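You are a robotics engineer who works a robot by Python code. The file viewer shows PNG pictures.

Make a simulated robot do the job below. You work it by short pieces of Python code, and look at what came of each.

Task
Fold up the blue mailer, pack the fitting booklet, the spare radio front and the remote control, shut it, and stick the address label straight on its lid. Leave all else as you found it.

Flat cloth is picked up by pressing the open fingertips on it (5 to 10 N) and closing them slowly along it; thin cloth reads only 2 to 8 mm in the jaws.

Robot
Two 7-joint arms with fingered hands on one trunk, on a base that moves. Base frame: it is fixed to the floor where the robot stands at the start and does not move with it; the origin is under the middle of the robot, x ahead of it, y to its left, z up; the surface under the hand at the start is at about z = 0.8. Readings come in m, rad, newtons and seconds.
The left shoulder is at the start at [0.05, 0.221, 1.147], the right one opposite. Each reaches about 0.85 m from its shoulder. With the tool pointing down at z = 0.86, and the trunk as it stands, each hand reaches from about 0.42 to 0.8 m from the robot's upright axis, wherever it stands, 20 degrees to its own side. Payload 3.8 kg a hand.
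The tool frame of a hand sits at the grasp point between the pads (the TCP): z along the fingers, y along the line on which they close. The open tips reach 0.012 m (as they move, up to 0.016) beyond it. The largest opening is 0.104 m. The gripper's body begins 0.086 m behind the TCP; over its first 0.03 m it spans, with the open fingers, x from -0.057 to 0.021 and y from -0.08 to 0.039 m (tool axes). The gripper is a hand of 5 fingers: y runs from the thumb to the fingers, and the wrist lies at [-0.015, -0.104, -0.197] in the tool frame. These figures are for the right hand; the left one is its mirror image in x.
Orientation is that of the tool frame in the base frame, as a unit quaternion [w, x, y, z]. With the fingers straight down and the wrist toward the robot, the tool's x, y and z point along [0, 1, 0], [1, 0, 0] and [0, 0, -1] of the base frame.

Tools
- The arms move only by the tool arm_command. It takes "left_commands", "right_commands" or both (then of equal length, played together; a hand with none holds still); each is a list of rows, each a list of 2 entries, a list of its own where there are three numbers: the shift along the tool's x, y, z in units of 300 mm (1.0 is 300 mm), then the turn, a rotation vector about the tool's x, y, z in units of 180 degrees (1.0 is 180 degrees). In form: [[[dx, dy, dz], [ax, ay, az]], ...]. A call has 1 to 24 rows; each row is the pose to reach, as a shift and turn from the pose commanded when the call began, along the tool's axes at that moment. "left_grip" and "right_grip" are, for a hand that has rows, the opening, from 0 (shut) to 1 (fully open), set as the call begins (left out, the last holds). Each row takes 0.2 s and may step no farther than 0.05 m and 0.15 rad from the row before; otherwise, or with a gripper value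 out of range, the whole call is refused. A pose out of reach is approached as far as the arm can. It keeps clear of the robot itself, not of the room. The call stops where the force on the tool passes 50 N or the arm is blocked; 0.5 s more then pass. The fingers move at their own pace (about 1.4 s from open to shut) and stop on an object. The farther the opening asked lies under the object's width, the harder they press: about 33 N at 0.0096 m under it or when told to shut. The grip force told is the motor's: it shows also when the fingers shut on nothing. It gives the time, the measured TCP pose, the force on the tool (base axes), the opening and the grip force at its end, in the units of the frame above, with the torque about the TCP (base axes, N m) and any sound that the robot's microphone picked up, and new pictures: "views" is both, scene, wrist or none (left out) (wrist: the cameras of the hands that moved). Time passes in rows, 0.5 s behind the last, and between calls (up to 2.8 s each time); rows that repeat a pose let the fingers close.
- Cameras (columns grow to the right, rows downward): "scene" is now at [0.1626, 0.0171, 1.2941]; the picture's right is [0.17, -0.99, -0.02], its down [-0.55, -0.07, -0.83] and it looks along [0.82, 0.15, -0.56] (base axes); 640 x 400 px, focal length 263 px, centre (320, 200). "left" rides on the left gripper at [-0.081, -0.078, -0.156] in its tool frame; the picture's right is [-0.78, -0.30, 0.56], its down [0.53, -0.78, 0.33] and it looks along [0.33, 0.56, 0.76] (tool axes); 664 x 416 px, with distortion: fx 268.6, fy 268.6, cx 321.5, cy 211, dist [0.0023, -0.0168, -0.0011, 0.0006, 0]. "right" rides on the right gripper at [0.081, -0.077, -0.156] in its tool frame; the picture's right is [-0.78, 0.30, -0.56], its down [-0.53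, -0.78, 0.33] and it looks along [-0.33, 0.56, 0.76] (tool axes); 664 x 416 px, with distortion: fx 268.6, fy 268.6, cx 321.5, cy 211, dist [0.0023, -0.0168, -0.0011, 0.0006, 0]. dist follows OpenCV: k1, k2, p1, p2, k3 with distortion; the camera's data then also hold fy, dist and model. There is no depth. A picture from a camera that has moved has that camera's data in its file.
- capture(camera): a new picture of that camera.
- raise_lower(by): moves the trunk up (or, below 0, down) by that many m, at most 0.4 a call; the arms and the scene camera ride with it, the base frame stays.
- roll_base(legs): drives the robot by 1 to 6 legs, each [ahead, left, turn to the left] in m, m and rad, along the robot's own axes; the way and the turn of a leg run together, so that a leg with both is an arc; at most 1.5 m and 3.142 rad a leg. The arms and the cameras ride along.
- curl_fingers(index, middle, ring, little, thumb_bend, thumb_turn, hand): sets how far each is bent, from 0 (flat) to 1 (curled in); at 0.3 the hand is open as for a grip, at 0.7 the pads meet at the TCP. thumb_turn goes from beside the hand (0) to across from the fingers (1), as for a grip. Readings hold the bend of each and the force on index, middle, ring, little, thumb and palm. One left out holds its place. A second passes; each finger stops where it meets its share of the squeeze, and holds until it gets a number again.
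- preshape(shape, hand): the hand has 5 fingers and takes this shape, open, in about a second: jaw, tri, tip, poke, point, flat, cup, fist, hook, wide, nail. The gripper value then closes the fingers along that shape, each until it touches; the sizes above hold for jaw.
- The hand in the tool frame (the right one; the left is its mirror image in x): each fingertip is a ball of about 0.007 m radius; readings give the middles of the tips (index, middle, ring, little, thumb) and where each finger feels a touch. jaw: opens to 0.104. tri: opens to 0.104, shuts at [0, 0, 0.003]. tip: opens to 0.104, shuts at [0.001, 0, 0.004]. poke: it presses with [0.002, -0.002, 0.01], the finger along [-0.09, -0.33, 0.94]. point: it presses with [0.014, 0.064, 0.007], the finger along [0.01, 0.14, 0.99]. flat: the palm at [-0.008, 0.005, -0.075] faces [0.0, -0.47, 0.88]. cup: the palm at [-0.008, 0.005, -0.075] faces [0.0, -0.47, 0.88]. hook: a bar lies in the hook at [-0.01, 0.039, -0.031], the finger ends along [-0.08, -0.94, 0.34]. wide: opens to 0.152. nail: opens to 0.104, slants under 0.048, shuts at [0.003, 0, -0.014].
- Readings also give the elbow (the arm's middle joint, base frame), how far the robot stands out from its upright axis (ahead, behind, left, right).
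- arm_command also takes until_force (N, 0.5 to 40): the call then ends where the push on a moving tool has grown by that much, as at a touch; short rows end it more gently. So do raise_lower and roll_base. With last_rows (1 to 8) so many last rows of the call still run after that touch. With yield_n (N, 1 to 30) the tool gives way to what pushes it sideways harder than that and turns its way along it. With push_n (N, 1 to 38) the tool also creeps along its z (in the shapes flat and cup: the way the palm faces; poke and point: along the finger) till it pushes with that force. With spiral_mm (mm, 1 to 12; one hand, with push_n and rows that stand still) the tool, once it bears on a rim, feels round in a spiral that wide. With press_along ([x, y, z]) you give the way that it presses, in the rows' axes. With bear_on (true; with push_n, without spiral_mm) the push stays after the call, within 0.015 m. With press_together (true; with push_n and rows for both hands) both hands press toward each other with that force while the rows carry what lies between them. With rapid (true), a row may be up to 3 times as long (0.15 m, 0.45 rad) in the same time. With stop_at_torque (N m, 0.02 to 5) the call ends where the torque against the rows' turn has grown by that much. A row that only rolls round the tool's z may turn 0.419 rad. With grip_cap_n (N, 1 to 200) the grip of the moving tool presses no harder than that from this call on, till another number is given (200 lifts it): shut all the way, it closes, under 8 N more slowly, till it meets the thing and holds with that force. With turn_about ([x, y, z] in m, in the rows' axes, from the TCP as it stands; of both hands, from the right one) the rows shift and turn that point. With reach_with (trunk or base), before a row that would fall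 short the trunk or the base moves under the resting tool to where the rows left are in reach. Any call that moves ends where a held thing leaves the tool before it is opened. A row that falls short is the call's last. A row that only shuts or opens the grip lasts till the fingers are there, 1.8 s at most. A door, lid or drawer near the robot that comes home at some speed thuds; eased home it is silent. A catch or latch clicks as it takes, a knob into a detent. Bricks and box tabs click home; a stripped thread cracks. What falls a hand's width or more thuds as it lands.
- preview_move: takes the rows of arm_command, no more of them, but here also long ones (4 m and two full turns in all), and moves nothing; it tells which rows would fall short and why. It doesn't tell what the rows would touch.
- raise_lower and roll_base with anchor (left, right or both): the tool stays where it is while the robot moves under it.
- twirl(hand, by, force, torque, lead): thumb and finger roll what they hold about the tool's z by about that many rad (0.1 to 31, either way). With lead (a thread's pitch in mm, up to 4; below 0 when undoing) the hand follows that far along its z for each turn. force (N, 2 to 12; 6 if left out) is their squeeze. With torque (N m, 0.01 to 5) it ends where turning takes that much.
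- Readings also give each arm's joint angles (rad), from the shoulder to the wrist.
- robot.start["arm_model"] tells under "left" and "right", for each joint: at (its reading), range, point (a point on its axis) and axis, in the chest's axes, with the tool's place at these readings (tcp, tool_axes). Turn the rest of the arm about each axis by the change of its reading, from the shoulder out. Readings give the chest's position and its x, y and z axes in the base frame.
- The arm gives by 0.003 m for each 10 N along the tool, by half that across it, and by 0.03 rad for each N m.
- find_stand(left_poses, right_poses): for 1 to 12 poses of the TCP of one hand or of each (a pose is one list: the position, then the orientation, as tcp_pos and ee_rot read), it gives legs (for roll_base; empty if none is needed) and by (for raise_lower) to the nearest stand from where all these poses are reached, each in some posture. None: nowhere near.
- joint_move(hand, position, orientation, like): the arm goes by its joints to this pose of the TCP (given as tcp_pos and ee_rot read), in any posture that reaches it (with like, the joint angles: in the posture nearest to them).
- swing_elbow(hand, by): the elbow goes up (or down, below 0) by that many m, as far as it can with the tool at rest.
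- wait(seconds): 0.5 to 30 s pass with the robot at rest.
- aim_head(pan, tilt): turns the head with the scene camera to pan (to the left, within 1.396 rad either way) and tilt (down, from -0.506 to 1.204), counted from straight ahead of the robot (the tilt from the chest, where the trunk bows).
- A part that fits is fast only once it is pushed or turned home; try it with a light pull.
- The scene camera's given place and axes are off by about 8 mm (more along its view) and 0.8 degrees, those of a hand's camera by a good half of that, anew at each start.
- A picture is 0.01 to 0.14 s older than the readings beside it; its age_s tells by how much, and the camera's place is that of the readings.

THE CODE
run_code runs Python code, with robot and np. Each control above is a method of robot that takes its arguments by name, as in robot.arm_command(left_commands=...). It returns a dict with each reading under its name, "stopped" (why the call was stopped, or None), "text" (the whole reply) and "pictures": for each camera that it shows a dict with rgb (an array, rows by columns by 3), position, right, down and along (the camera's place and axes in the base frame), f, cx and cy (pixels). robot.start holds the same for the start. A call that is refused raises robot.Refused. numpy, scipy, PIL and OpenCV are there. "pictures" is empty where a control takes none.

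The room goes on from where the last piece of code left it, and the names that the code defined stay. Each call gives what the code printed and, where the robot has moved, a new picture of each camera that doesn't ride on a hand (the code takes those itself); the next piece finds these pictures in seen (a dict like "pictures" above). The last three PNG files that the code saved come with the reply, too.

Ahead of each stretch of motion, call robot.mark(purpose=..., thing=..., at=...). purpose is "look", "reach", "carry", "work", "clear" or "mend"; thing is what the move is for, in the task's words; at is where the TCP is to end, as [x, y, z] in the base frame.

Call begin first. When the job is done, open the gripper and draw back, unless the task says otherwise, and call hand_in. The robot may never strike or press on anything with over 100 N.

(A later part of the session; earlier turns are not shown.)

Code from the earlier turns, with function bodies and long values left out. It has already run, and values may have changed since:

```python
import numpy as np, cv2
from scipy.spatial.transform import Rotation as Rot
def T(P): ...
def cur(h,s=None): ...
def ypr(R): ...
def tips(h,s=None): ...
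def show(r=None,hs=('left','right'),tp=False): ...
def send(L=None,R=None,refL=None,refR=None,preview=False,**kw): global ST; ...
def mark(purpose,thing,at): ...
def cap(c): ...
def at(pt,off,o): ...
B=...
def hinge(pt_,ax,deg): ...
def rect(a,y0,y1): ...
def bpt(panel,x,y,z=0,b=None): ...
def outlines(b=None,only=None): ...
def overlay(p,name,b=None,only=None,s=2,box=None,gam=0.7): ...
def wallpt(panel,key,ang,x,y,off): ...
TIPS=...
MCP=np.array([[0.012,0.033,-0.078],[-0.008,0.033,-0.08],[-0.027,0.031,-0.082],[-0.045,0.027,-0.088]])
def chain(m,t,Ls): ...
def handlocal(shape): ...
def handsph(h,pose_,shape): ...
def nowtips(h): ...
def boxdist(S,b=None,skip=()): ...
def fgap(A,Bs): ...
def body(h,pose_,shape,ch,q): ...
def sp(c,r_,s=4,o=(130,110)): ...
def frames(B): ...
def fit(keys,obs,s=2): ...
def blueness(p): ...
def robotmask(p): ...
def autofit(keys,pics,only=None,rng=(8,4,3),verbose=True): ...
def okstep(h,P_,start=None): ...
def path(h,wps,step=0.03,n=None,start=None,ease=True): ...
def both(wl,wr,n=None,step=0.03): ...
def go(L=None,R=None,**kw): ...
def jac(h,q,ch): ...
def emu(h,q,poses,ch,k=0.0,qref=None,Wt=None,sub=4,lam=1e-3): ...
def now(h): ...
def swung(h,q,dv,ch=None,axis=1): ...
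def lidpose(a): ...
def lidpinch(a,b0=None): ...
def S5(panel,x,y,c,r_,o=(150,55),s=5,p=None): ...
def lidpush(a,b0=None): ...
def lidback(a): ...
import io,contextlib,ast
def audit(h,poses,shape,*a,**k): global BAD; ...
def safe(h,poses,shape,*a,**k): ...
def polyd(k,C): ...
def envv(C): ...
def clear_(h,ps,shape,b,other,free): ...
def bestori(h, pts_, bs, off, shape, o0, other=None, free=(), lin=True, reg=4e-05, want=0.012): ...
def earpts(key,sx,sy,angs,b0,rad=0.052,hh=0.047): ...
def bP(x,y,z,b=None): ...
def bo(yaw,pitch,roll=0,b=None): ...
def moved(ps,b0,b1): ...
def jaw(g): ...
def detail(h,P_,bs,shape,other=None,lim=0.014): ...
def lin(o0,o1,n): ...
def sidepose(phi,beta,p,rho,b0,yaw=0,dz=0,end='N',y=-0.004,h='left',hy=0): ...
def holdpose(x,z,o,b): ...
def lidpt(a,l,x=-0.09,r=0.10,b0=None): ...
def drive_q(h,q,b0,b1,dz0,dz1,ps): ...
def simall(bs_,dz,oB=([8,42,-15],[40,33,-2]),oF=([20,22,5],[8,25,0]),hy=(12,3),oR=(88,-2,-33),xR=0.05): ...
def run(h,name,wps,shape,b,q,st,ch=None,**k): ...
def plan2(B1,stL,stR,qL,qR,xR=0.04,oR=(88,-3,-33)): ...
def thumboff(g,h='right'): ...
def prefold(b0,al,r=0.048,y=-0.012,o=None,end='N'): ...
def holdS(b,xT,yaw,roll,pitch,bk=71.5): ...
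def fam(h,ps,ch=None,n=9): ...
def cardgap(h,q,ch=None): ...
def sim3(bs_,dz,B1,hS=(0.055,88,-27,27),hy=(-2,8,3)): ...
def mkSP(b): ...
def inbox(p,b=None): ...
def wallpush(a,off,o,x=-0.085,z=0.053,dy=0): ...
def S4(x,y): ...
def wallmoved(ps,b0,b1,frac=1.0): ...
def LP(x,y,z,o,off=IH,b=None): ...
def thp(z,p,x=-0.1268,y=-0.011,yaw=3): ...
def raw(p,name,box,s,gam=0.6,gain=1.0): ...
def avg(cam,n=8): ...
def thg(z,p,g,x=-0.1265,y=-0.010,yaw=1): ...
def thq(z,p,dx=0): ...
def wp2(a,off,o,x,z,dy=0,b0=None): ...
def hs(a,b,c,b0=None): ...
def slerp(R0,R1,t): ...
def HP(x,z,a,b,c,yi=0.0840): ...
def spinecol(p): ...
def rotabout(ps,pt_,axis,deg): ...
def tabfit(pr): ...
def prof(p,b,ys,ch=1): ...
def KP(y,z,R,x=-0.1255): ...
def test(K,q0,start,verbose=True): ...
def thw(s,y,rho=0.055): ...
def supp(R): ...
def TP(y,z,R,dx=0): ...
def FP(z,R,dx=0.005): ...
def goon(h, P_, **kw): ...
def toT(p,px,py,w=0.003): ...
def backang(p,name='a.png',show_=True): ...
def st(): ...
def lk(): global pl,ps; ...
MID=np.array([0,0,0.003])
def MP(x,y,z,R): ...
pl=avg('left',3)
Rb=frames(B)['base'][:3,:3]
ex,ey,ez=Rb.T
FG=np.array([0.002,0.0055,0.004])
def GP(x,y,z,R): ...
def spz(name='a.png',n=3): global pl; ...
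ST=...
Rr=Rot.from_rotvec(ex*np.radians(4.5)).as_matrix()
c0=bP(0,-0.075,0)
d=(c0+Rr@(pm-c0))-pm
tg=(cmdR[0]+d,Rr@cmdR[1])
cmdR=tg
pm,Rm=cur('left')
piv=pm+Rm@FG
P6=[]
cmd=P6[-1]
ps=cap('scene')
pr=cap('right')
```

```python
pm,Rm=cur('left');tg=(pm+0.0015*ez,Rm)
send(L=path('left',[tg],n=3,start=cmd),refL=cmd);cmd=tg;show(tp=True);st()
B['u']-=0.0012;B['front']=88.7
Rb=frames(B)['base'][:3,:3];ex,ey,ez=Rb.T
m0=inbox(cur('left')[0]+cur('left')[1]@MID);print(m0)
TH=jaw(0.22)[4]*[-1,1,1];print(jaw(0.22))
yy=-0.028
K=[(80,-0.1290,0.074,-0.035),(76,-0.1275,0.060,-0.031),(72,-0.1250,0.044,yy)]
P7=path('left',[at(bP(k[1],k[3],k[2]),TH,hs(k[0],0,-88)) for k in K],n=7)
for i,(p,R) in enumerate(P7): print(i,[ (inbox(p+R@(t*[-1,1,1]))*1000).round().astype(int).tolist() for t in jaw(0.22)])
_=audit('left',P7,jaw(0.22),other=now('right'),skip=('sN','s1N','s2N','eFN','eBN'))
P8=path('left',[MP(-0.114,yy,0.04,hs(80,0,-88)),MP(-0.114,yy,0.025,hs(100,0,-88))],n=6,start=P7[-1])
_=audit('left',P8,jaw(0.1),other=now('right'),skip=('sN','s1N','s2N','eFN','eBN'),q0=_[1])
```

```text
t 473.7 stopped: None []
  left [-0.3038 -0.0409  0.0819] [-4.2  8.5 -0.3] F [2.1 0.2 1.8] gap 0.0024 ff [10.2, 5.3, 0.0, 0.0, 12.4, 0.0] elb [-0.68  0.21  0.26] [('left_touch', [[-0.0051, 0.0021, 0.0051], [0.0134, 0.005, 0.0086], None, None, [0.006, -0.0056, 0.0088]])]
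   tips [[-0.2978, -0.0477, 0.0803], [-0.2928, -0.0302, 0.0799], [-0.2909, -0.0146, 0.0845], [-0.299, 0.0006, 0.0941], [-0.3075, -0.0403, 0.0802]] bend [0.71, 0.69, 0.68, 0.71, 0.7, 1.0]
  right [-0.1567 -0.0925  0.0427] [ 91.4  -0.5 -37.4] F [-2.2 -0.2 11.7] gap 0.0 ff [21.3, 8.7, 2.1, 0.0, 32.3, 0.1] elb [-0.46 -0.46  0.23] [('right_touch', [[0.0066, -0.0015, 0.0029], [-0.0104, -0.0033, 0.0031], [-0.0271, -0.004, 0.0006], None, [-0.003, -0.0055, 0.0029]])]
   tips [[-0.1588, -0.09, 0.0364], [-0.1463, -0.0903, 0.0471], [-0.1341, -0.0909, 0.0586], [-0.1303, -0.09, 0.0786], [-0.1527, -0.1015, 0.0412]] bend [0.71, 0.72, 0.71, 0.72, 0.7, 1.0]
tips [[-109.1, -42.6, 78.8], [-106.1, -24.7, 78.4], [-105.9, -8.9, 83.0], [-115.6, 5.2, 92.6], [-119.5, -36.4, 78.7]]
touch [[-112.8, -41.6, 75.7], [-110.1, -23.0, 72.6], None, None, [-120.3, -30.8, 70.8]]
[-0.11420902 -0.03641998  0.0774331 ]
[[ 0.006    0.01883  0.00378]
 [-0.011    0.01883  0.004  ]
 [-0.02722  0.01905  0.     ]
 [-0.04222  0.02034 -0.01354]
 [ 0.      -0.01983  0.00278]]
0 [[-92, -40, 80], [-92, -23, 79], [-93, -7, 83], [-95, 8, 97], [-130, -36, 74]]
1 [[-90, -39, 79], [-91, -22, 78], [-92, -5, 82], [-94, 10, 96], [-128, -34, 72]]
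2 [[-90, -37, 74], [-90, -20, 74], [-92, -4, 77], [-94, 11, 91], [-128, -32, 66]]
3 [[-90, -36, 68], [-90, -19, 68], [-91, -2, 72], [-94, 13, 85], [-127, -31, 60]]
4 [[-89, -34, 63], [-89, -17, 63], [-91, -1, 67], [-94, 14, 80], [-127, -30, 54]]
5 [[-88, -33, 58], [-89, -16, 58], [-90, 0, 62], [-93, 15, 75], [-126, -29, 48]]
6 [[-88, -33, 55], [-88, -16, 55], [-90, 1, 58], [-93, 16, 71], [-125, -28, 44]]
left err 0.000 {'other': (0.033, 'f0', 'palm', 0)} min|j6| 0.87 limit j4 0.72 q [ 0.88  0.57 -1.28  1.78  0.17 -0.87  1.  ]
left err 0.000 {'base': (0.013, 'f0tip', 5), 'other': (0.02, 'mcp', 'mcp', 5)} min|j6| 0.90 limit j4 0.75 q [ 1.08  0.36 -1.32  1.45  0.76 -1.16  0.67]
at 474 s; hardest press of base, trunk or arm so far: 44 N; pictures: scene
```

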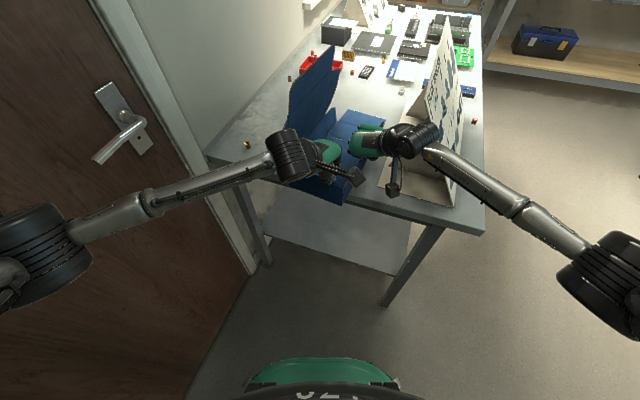

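```python
yy=-0.021
K=[(81,-0.1335,0.079,-0.036),(79,-0.1365,0.066,-0.031),(75,-0.131,0.053,-0.025),(72,-0.1255,0.040,yy)]
P7=path('left',[at(bP(k[1],k[3],k[2]),TH,hs(k[0],0,-88)) for k in K],n=8,start=cmd)
_=audit('left',P7,jaw(0.22),other=now('right'),skip=('sN','s1N','s2N','eFN','eBN'),lim=0.03);assert not BAD
mark('work','mailer inner wall',P7[-1][0])
r=send(L=P7,refL=cmd,left_grip=0.22,grip_cap_n=14);cmd=P7[-1];show(tp=True);st()
J=spz(n=1);ps=cap('scene');pr=cap('right')
autofit(['back'],[ps],only=['lid','tuck','wF'],rng=(5,3,2))
overlay(pl,'b.png')
```

```text
left err 0.000 {'wN': (0.025, 'palm', 6), 'other': (0.036, 'f0', 'palm', 0)} min|j6| 0.85 limit j4 0.70 q [ 0.88  0.58 -1.28  1.77  0.17 -0.85  1.  ]
t 475.8 stopped: None []
  left [-0.2945 -0.0255  0.0501] [-4.2 17.6 -0.8] F [ 1.6 -0.3  1.7] gap 0.0225 ff [0.4, 0.5, 0.2, 0.0, 0.5, 0.0] elb [-0.71  0.21  0.23] [('left_touch', [[-0.0052, 0.0122, 0.0052], [0.0109, 0.013, 0.0052], None, None, [-0.0004, -0.0129, 0.0051]])]
   tips [[-0.2771, -0.0329, 0.0512], [-0.2748, -0.0161, 0.0515], [-0.2746, 0.0003, 0.0549], [-0.2747, 0.0166, 0.0674], [-0.3124, -0.0241, 0.0411]] bend [0.61, 0.61, 0.61, 0.61, 0.61, 1.0]
  right [-0.1566 -0.0924  0.0427] [ 91.4  -0.5 -37.4] F [-2.4 -0.7 12.9] gap 0.0 ff [21.4, 8.8, 2.1, 0.0, 32.5, 0.0] elb [-0.46 -0.46  0.23] [('right_touch', [[0.0063, -0.0012, 0.0036], [-0.0099, -0.003, 0.0014], [-0.0272, -0.0038, 0.0], None, [-0.003, -0.0048, 0.0031]])]
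   tips [[-0.1588, -0.09, 0.0364], [-0.1462, -0.0903, 0.0471], [-0.134, -0.0909, 0.0586], [-0.1302, -0.09, 0.0786], [-0.1526, -0.1014, 0.0412]] bend [0.71, 0.72, 0.71, 0.72, 0.7, 1.0]
tips [[-89.0, -25.5, 49.7], [-88.5, -8.6, 50.0], [-90.2, 7.8, 53.4], [-92.1, 24.0, 65.9], [-125.0, -20.7, 39.6]]
touch [[-93.7, -24.8, 47.4], [-93.6, -8.7, 47.4], None, None, [-117.8, -21.0, 39.8]]
J [[-0.4, -1.19], [-1.51, 0.89], [-0.9, -0.97]] cam [-0.222 -0.104  0.176]
{'back': 82.5} n [53] med 0.53
at 476 s; hardest press of base, trunk or arm so far: 44 N; pictures: scene, a.png, b.png
```

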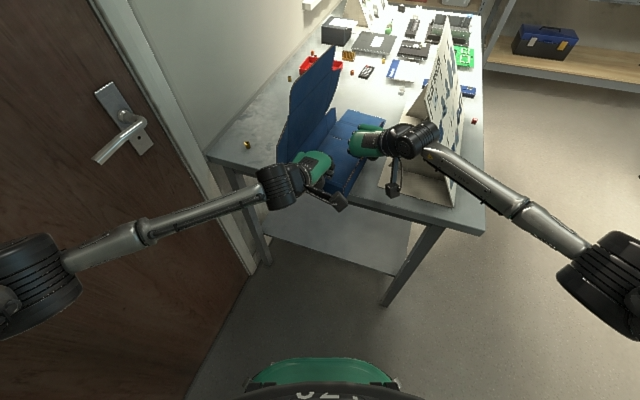

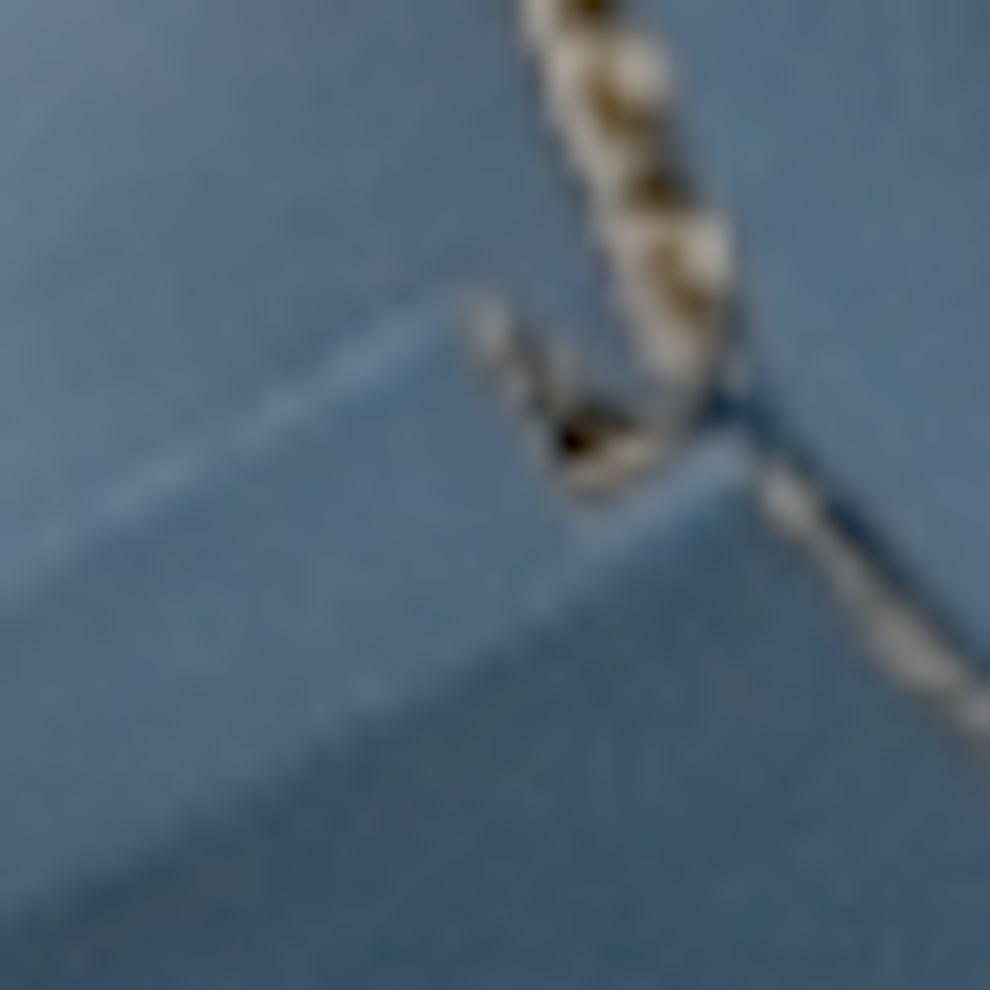

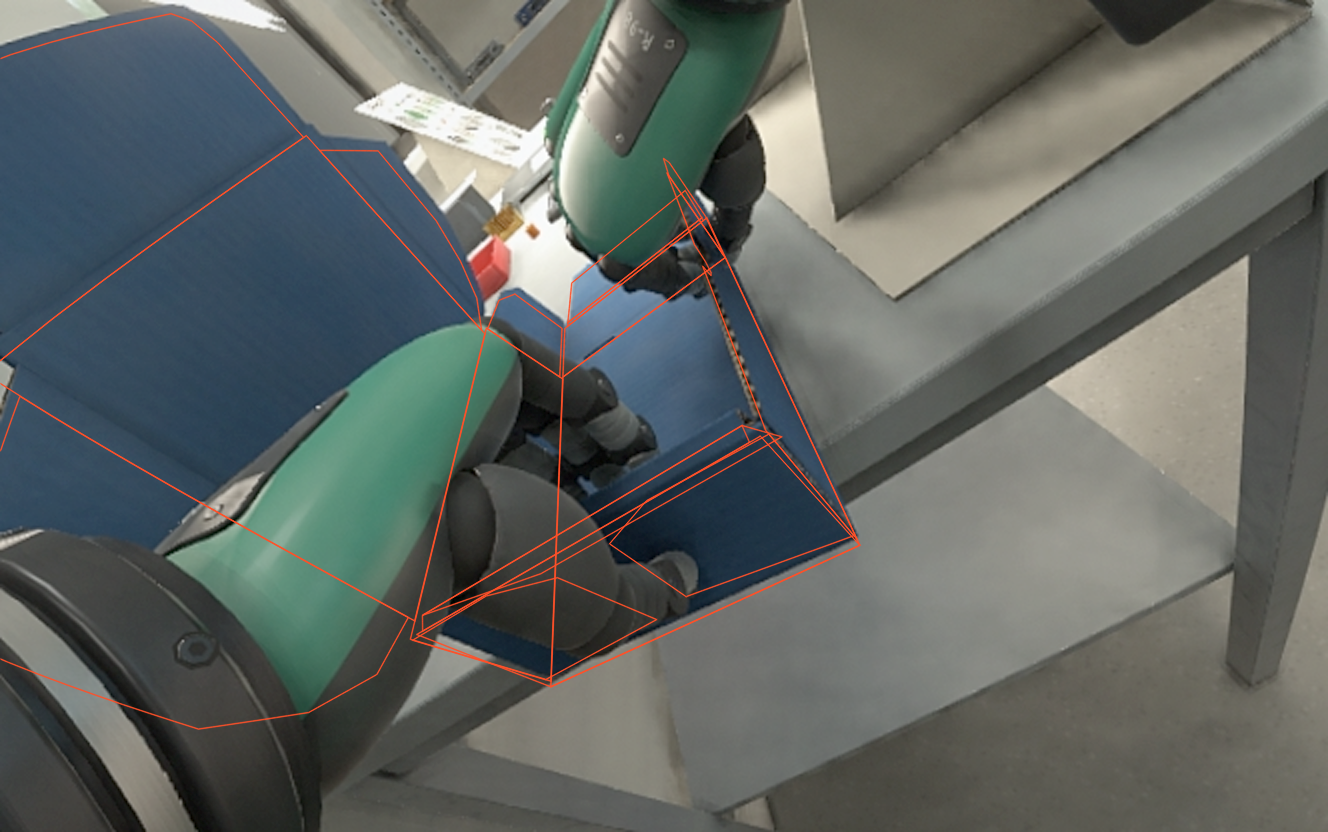

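```python
K=[(73,-0.1125,0.044),(76,-0.1130,0.038),(82,-0.1135,0.027),(88,-0.1135,0.016)]
P8=[MP(K[0][1],yy,K[0][2],hs(K[0][0],0,-88))]
P8+=path('left',[MP(k[1],yy,k[2],hs(k[0],0,-88)) for k in K[1:]],n=7,start=P8[0])
_=audit('left',P8,jaw(0.1),other=now('right'),skip=('sN','s1N','s2N','eFN','eBN'),lim=0.02);assert not BAD
mark('work','mailer inner wall',P8[-1][0])
r=send(L=P8,refL=cmd,left_grip=0,grip_cap_n=14);cmd=P8[-1];show(tp=True);st();print(ST['left_gripper_force'],[k for k in ST if 'sound' in k or 'heard' in k])
J=spz(n=1);ps=cap('scene');pr=cap('right')
autofit(['back'],[ps],only=['lid','tuck','wF'],rng=(5,3,2))
overlay(pl,'b.png')
```

```text
left err 0.000 {'base': (0.007, 'f1tip', 7), 'other': (0.037, 'mcp', 'mcp', 7)} min|j6| 0.86 limit j4 0.73 q [ 0.98  0.48 -1.32  1.6   0.52 -0.99  0.8 ]
t 477.9 stopped: None []
  left [-0.2997 -0.0259  0.0345] [-4.6  3.2  0.2] F [-0.1  0.4 23.3] gap 0.0187 ff [9.1, 4.6, 2.1, 1.4, 14.9, 0.0] elb [-0.67  0.2   0.26] [('left_touch', [[-0.0051, 0.0098, 0.003], [0.0108, 0.0105, 0.0033], [0.028, 0.0099, 0.0019], [0.0428, 0.0094, -0.0115], [0.0006, -0.0073, 0.0014]])]
   tips [[-0.2854, -0.0317, 0.0316], [-0.2832, -0.0166, 0.0325], [-0.283, 0.0008, 0.0347], [-0.2824, 0.0155, 0.0475], [-0.3114, -0.0246, 0.033]] bend [0.66, 0.65, 0.64, 0.66, 0.64, 1.0]
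  right [-0.157  -0.093   0.0427] [ 91.3  -0.6 -37.6] F [ 1.4  1.  10.7] gap 0.0 ff [22.0, 8.9, 2.1, 0.1, 31.3, 0.0] elb [-0.47 -0.46  0.23] [('right_touch', [[0.0053, -0.0006, 0.0027], [-0.0101, -0.0018, 0.0029], [-0.0272, -0.0038, 0.0005], None, [-0.0024, -0.0048, 0.0029]])]
   tips [[-0.1591, -0.0906, 0.0364], [-0.1466, -0.0909, 0.0472], [-0.1344, -0.0915, 0.0586], [-0.1307, -0.0906, 0.0787], [-0.1529, -0.102, 0.0412]] bend [0.71, 0.72, 0.71, 0.72, 0.7, 1.0]
tips [[-97.3, -25.2, 30.1], [-96.9, -10.0, 31.0], [-98.6, 7.4, 33.2], [-99.6, 22.0, 46.0], [-124.0, -21.0, 31.5]]
touch [[-102.1, -25.8, 30.5], [-101.8, -9.9, 30.3], [-103.0, 7.2, 31.7], [-104.7, 22.0, 45.1], [-119.4, -20.7, 31.2]]
13.5 []
J [[-0.61, -1.46], [-1.57, 0.98], [-0.91, -0.71]] cam [-0.192 -0.106  0.186]
{'back': 83.3} n [52] med 0.54
at 478 s; hardest press of base, trunk or arm so far: 44 N; pictures: scene, a.png, b.png
```

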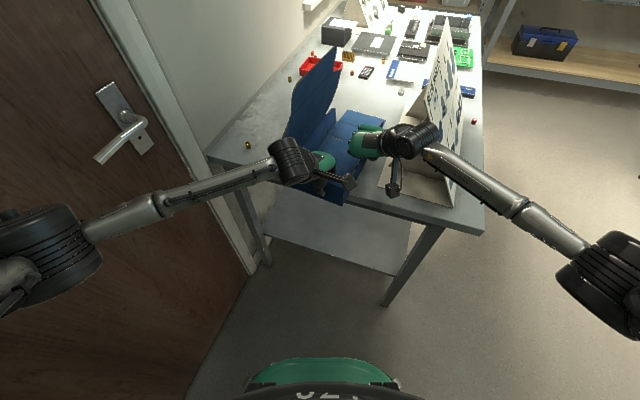

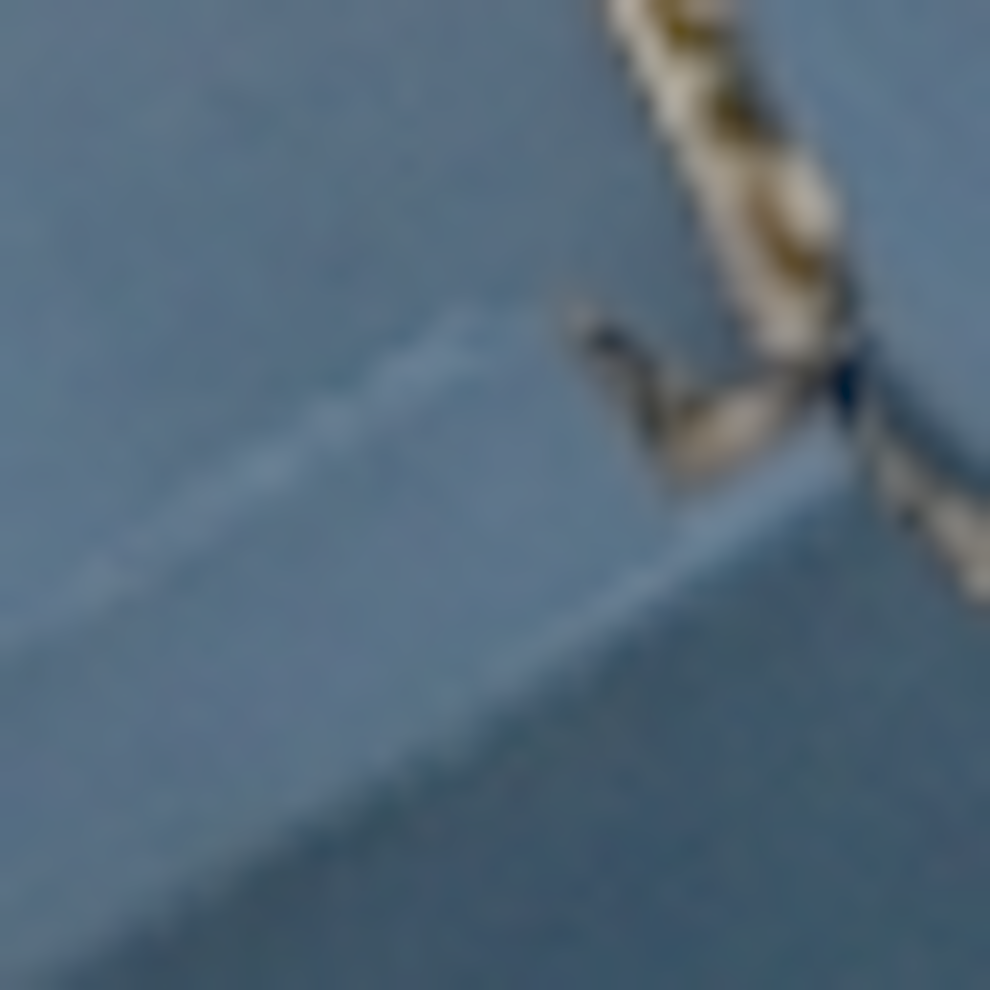

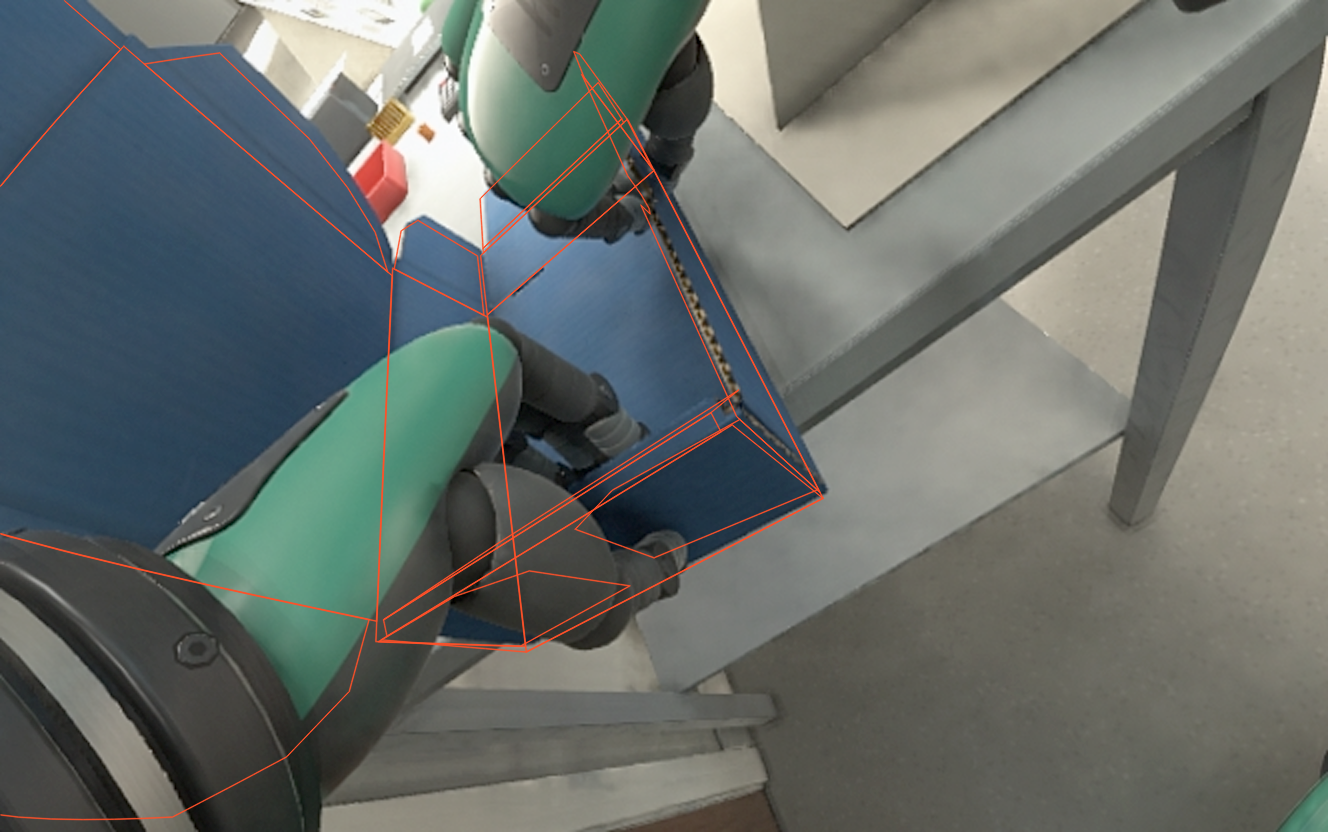

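```python
P9=path('left',[MP(-0.110,yy,0.040,hs(84,0,-88)),MP(-0.109,yy-0.005,0.065,hs(78,0,-88)),MP(-0.110,yy-0.012,0.091,hs(72,0,-88))],n=6,start=cmd)
mark('mend','mailer inner wall',P9[-1][0])
r=send(L=P9,refL=cmd,left_grip=0.22);cmd=P9[-1];show(tp=True);st()
assert not r['stopped']
ST=robot.curl_fingers(ring=1.0,little=1.0,hand='left');show(hs=('left',),tp=True);st()
p,R=cur('left');print('tool',np.array([(t-p)@R for t in tips('left')]).round(4))
pl=avg('left',2);raw(pl,'a.png',(200,140,440,330),5,0.6);ps=cap('scene');raw(ps,'b.png',(270,120,380,210),9,0.6);pr=cap('right');raw(pr,'c.png',(280,0,560,140),4,0.6)
```

```text
t 479.6 stopped: None []
  left [-0.3009 -0.0362  0.0966] [-4.3 17.8 -0.4] F [0.3 0.8 0.1] gap 0.0209 ff [0.1, 0.0, 0.0, 0.0, 0.0, 0.0] elb [-0.7   0.22  0.25] []
   tips [[-0.2835, -0.0431, 0.0978], [-0.2816, -0.0273, 0.0979], [-0.281, -0.0092, 0.1022], [-0.282, 0.0064, 0.1148], [-0.3173, -0.0338, 0.0886]] bend [0.62, 0.62, 0.61, 0.61, 0.62, 1.0]
  right [-0.1566 -0.0923  0.0426] [ 91.3  -0.5 -37.3] F [-2.6 -0.9 11.8] gap 0.0 ff [20.8, 9.2, 2.2, 0.1, 32.6, 0.0] elb [-0.47 -0.46  0.23] [('right_touch', [[0.0058, -0.0015, 0.003], [-0.011, -0.0035, 0.0016], [-0.0278, -0.0049, 0.0007], None, [-0.0029, -0.0049, 0.0025]])]
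   tips [[-0.1588, -0.0899, 0.0363], [-0.1462, -0.0902, 0.047], [-0.134, -0.0904, 0.0582], [-0.1302, -0.0899, 0.0785], [-0.1526, -0.1014, 0.0411]] bend [0.71, 0.72, 0.71, 0.72, 0.7, 1.0]
tips [[-94.2, -36.3, 96.3], [-94.1, -20.5, 96.4], [-95.5, -2.4, 100.7], [-98.2, 13.0, 113.3], [-128.8, -30.8, 87.1]]
Traceback (most recent call last):
  File "code295", line 3, in <module>
    r=send(L=P9,refL=cmd,left_grip=0.22);cmd=P9[-1];show(tp=True);st()
                                                                  ~~^^
  File "code277", line 8, in st
    p,R=cur('left');print('touch',[None if t is None else (inbox(p+R@np.array(t))*1000).round(1).tolist() for t in ST['left_touch']])
                                                                                                                   ~~^^^^^^^^^^^^^^
KeyError: 'left_touch'
at 480 s; hardest press of base, trunk or arm so far: 44 N; pictures: scene
```

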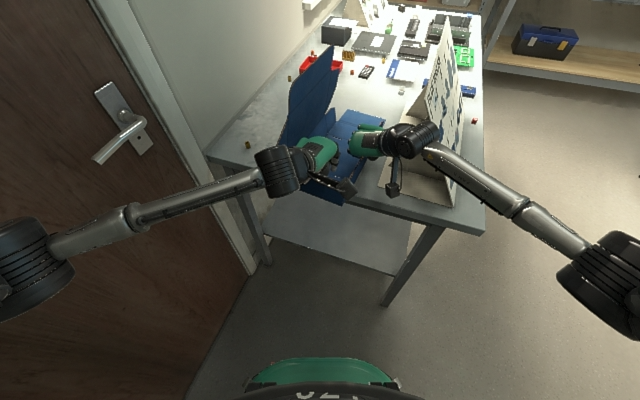

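```python
def st(h='left'):
    print('tips',[ (inbox(t)*1000).round(1).tolist() for t in tips(h)])
    p,R=cur(h);print('touch',[None if t is None else (inbox(p+R@np.array(t))*1000).round(1).tolist() for t in ST.get(h+'_touch',[])])
ST=robot.curl_fingers(ring=1.0,little=1.0,hand='left');show(hs=('left',),tp=True);st()
p,R=cur('left');print('tool',np.array([(t-p)@R for t in tips('left')]).round(4))
pl=avg('left',2);raw(pl,'a.png',(200,140,440,330),5,0.6);ps=cap('scene');raw(ps,'b.png',(270,120,380,210),9,0.6);pr=cap('right');raw(pr,'c.png',(280,0,560,140),4,0.6)
```

```text
t 480.9 stopped: None []
  left [-0.301  -0.0364  0.0963] [-4.3 17.8 -0.4] F [-1.2  0.   0.6] gap 0.0227 ff [0.0, 0.1, 0.0, 0.0, 0.1, 0.0] elb [-0.7   0.22  0.25] [('left_mean force', [-0.27, -0.08, -0.17])]
   tips [[-0.2835, -0.0432, 0.0975], [-0.2817, -0.0275, 0.0976], [-0.311, -0.0105, 0.1066], [-0.3054, 0.0011, 0.1144], [-0.3182, -0.0358, 0.0876]] bend [0.61, 0.61, 0.77, 0.76, 0.61, 1.0]
tips [[-94.2, -36.4, 96.0], [-94.1, -20.6, 96.1], [-125.2, -7.0, 105.1], [-120.9, 5.1, 112.9], [-129.5, -32.9, 86.1]]
touch []
tool [[-0.0055  0.0174  0.0044]
 [ 0.0103  0.0181  0.0044]
 [ 0.025  -0.0082 -0.0136]
 [ 0.0369 -0.0013 -0.0197]
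 [-0.0006 -0.0191  0.003 ]]
at 481 s; hardest press of base, trunk or arm so far: 44 N; pictures: scene, a.png, b.png, c.png
```

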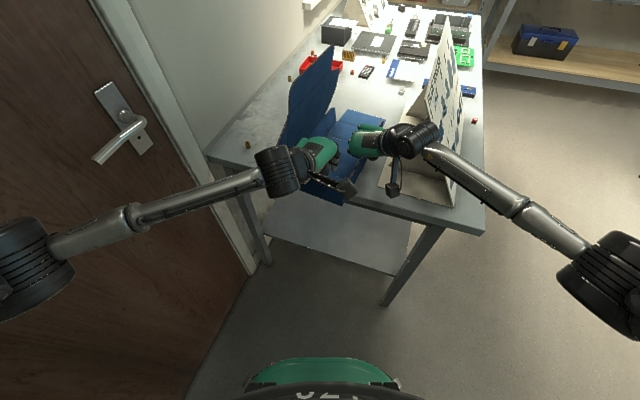

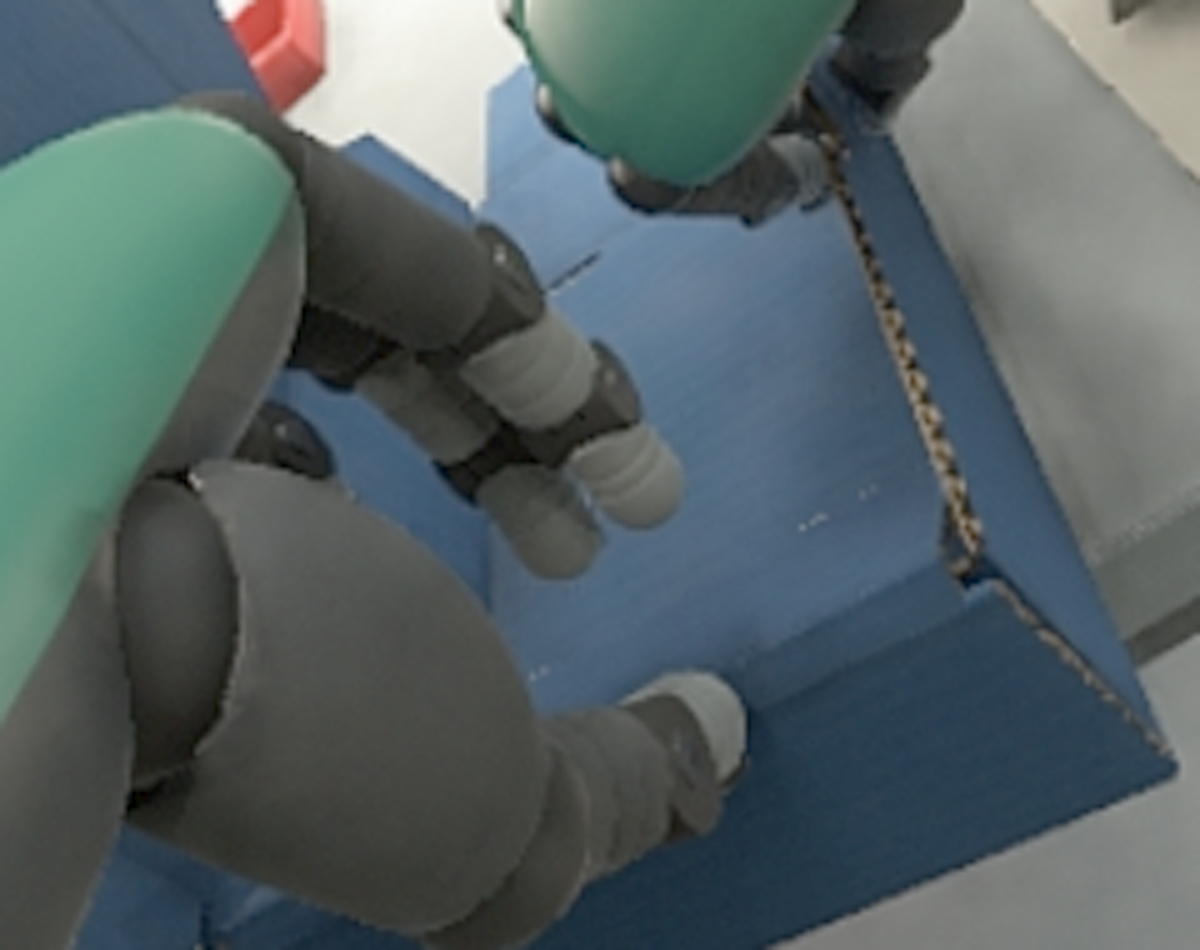

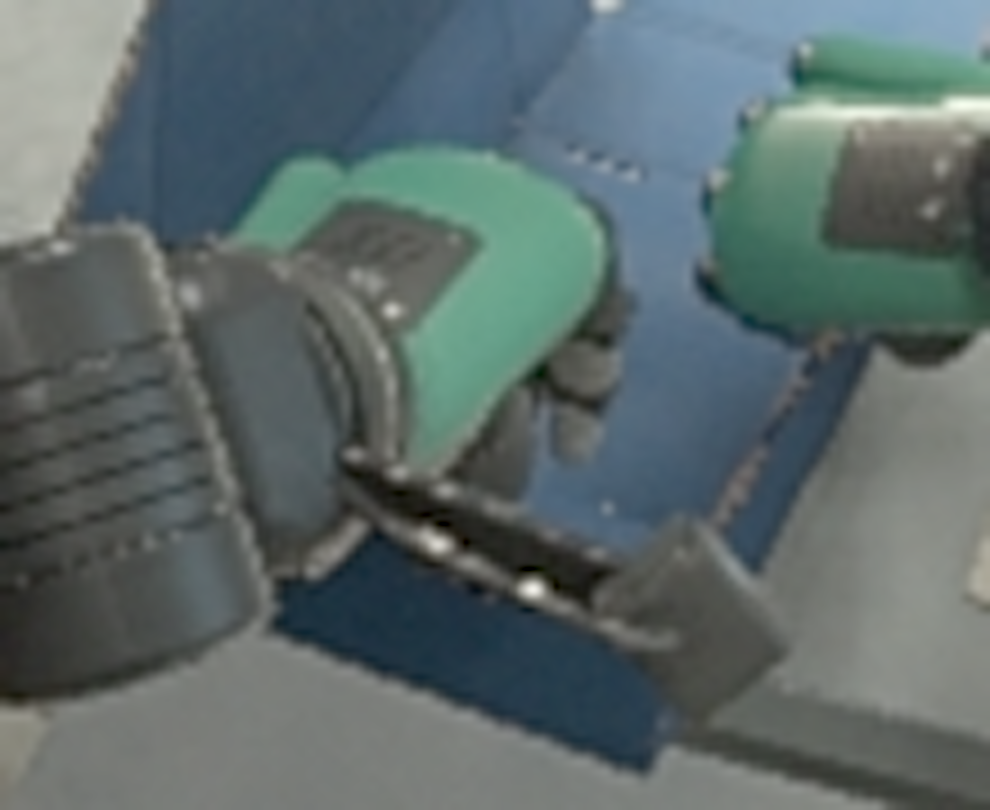

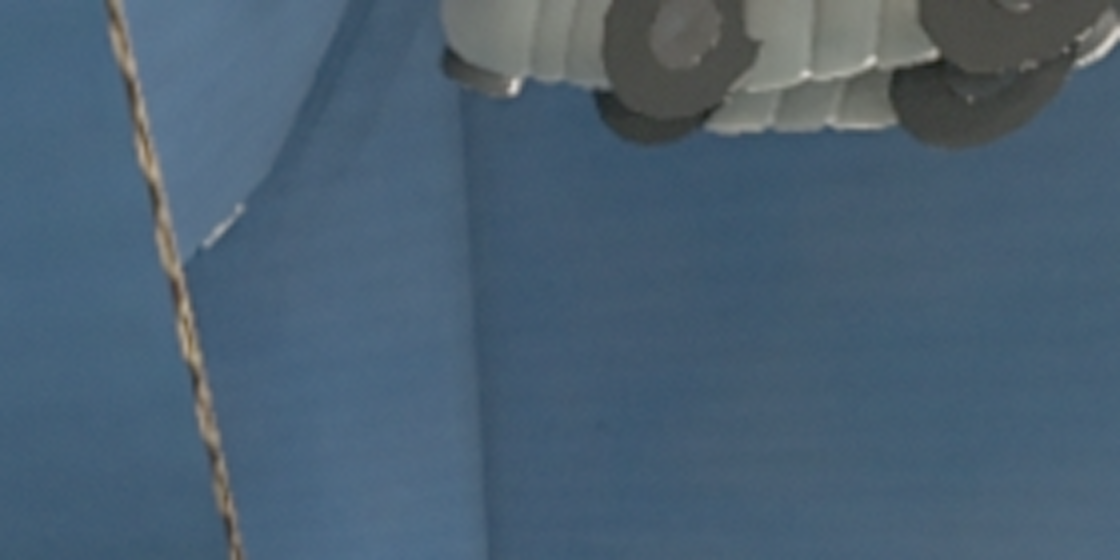

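```python
r=robot.capture(camera='left');print([k for k in r if k!='pictures'][:40])
if 'left_bend' in r:
    ST=r;show(hs=('left',),tp=True);st();p,R=cur('left');print('tool',np.array([(t-p)@R for t in tips('left')]).round(4))
print(MCP,TIPS.keys());print(TIPS.get('fist'))
```

```text
['stopped', 'text', 'taken']
[[ 0.012  0.033 -0.078]
 [-0.008  0.033 -0.08 ]
 [-0.027  0.031 -0.082]
 [-0.045  0.027 -0.088]] dict_keys(['jaw', 'shut', 'point', 'prong', 'sh0'])
None
at 481 s; hardest press of base, trunk or arm so far: 44 N; pictures: none, as the robot has not moved
```

```python
def ptips(h='left'):
    r=robot.preview_move(**{h+'_commands':[[[0,0,0],[0,0,0]]]});s=r['text'];i=s.index('[[');return np.array([T(q) for q in ast.literal_eval(s[i:s.index(']]',i)+2])])
tp_=ptips();print(np.array([(t-cmd[0])@cmd[1] for t in tp_]).round(4));print([(inbox(t)*1000).round(1).tolist() for t in tp_])
pl=cap('left');raw(pl,'a.png',(200,140,440,330),5,0.6)
```

```text
[[-0.0063  0.0166  0.0037]
 [ 0.0101  0.0169  0.0047]
 [ 0.0252 -0.0092 -0.0134]
 [ 0.0368 -0.0041 -0.0203]
 [ 0.0005 -0.0205  0.0032]]
[[-93.8, -38.7, 95.5], [-93.7, -22.3, 94.5], [-124.6, -8.2, 103.5], [-122.3, 3.6, 111.5], [-129.4, -33.2, 84.5]]
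at 481 s; hardest press of base, trunk or arm so far: 44 N; pictures: scene, a.png
```

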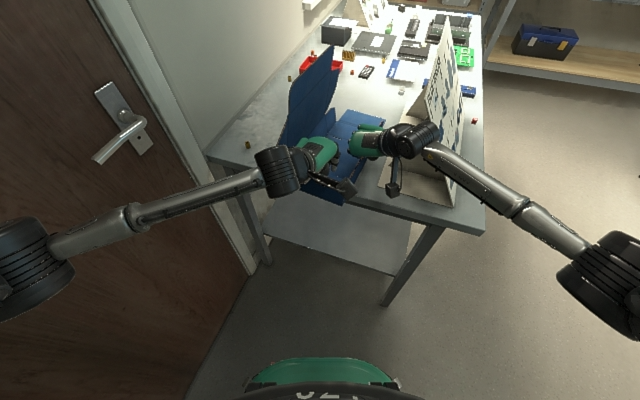

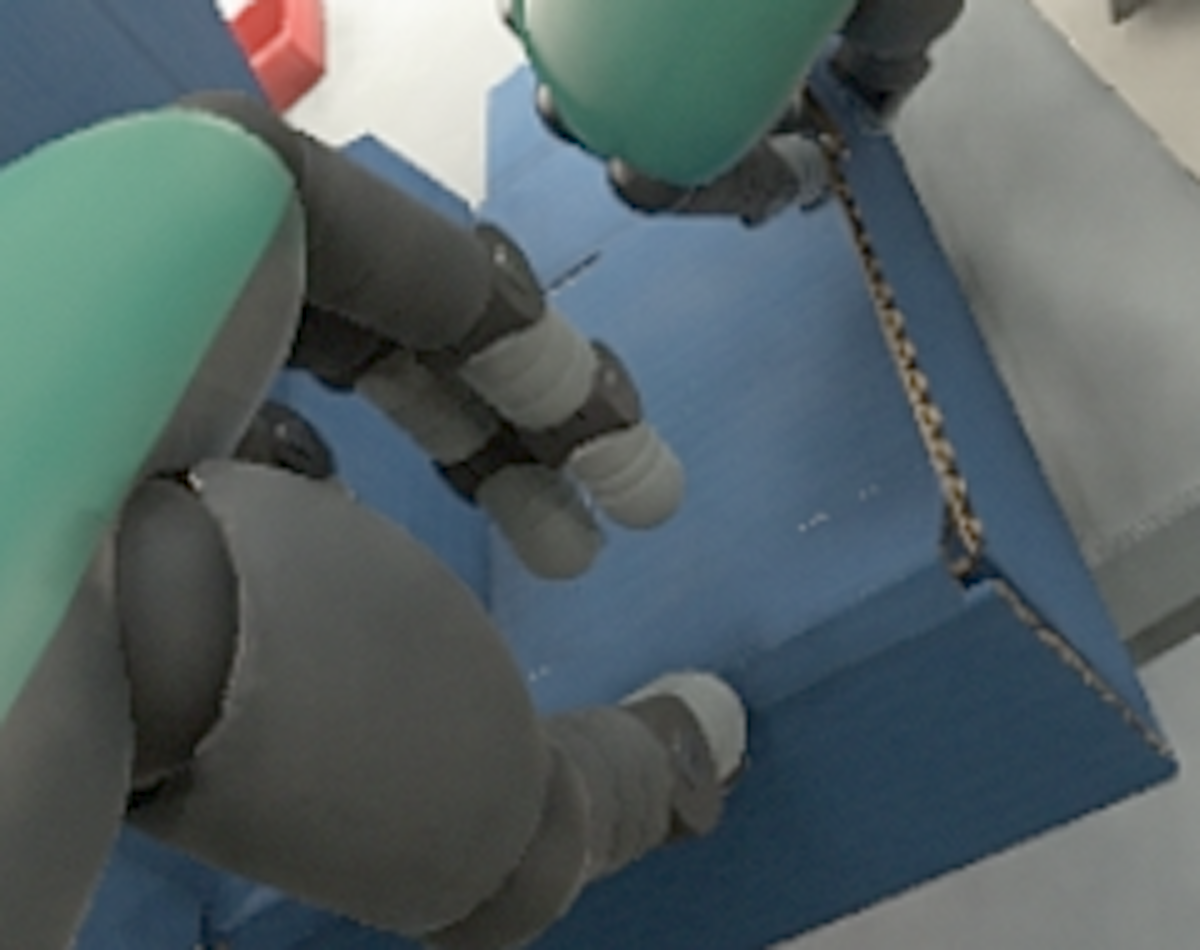

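```python
p0,R0=cmd
P10=path('left',[(p0-0.003*ex-0.011*ez,R0),(p0+0.000*ex-0.019*ez,R0),(p0+0.0035*ex-0.025*ez,R0),(p0+0.0035*ex-0.036*ez,R0)],n=7,start=cmd)
mark('work','mailer inner wall',P10[-1][0])
r=send(L=P10,refL=cmd);cmd=P10[-1];show(hs=('left',),tp=True);st()
J=spz(n=1);ps=cap('scene');pr=cap('right')
autofit(['back'],[ps],only=['lid','tuck','wF'],rng=(5,3,2))
raw(pr,'c.png',(260,0,440,140),6,0.6)
```

```text
t 482.8 stopped: None []
  left [-0.2988 -0.0372  0.0588] [-4.3 17.8 -0.6] F [0.  0.  1.4] gap 0.0235 ff [0.4, 0.8, 0.0, 0.0, 0.1, 0.1] elb [-0.7   0.21  0.24] [('left_touch', [None, [0.011, 0.0128, 0.0057], None, None, None])]
   tips [[-0.2814, -0.044, 0.06], [-0.2795, -0.0283, 0.0601], [-0.3332, -0.0108, 0.0914], [-0.3283, -0.0015, 0.0932], [-0.3166, -0.036, 0.0498]] bend [0.61, 0.61, 0.9, 0.88, 0.6, 1.0]
tips [[-92.0, -37.0, 58.5], [-91.9, -21.2, 58.6], [-147.2, -9.8, 89.9], [-143.4, 0.1, 91.7], [-127.9, -32.9, 48.3]]
touch [None, [-96.6, -20.7, 55.7], None, None, None]
J [[-0.34, -1.18], [-1.38, 0.79], [-0.87, -0.84]] cam [-0.225 -0.116  0.186]
{'back': 81.9} n [55] med 0.53
at 483 s; hardest press of base, trunk or arm so far: 44 N; pictures: scene, a.png, c.png
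```

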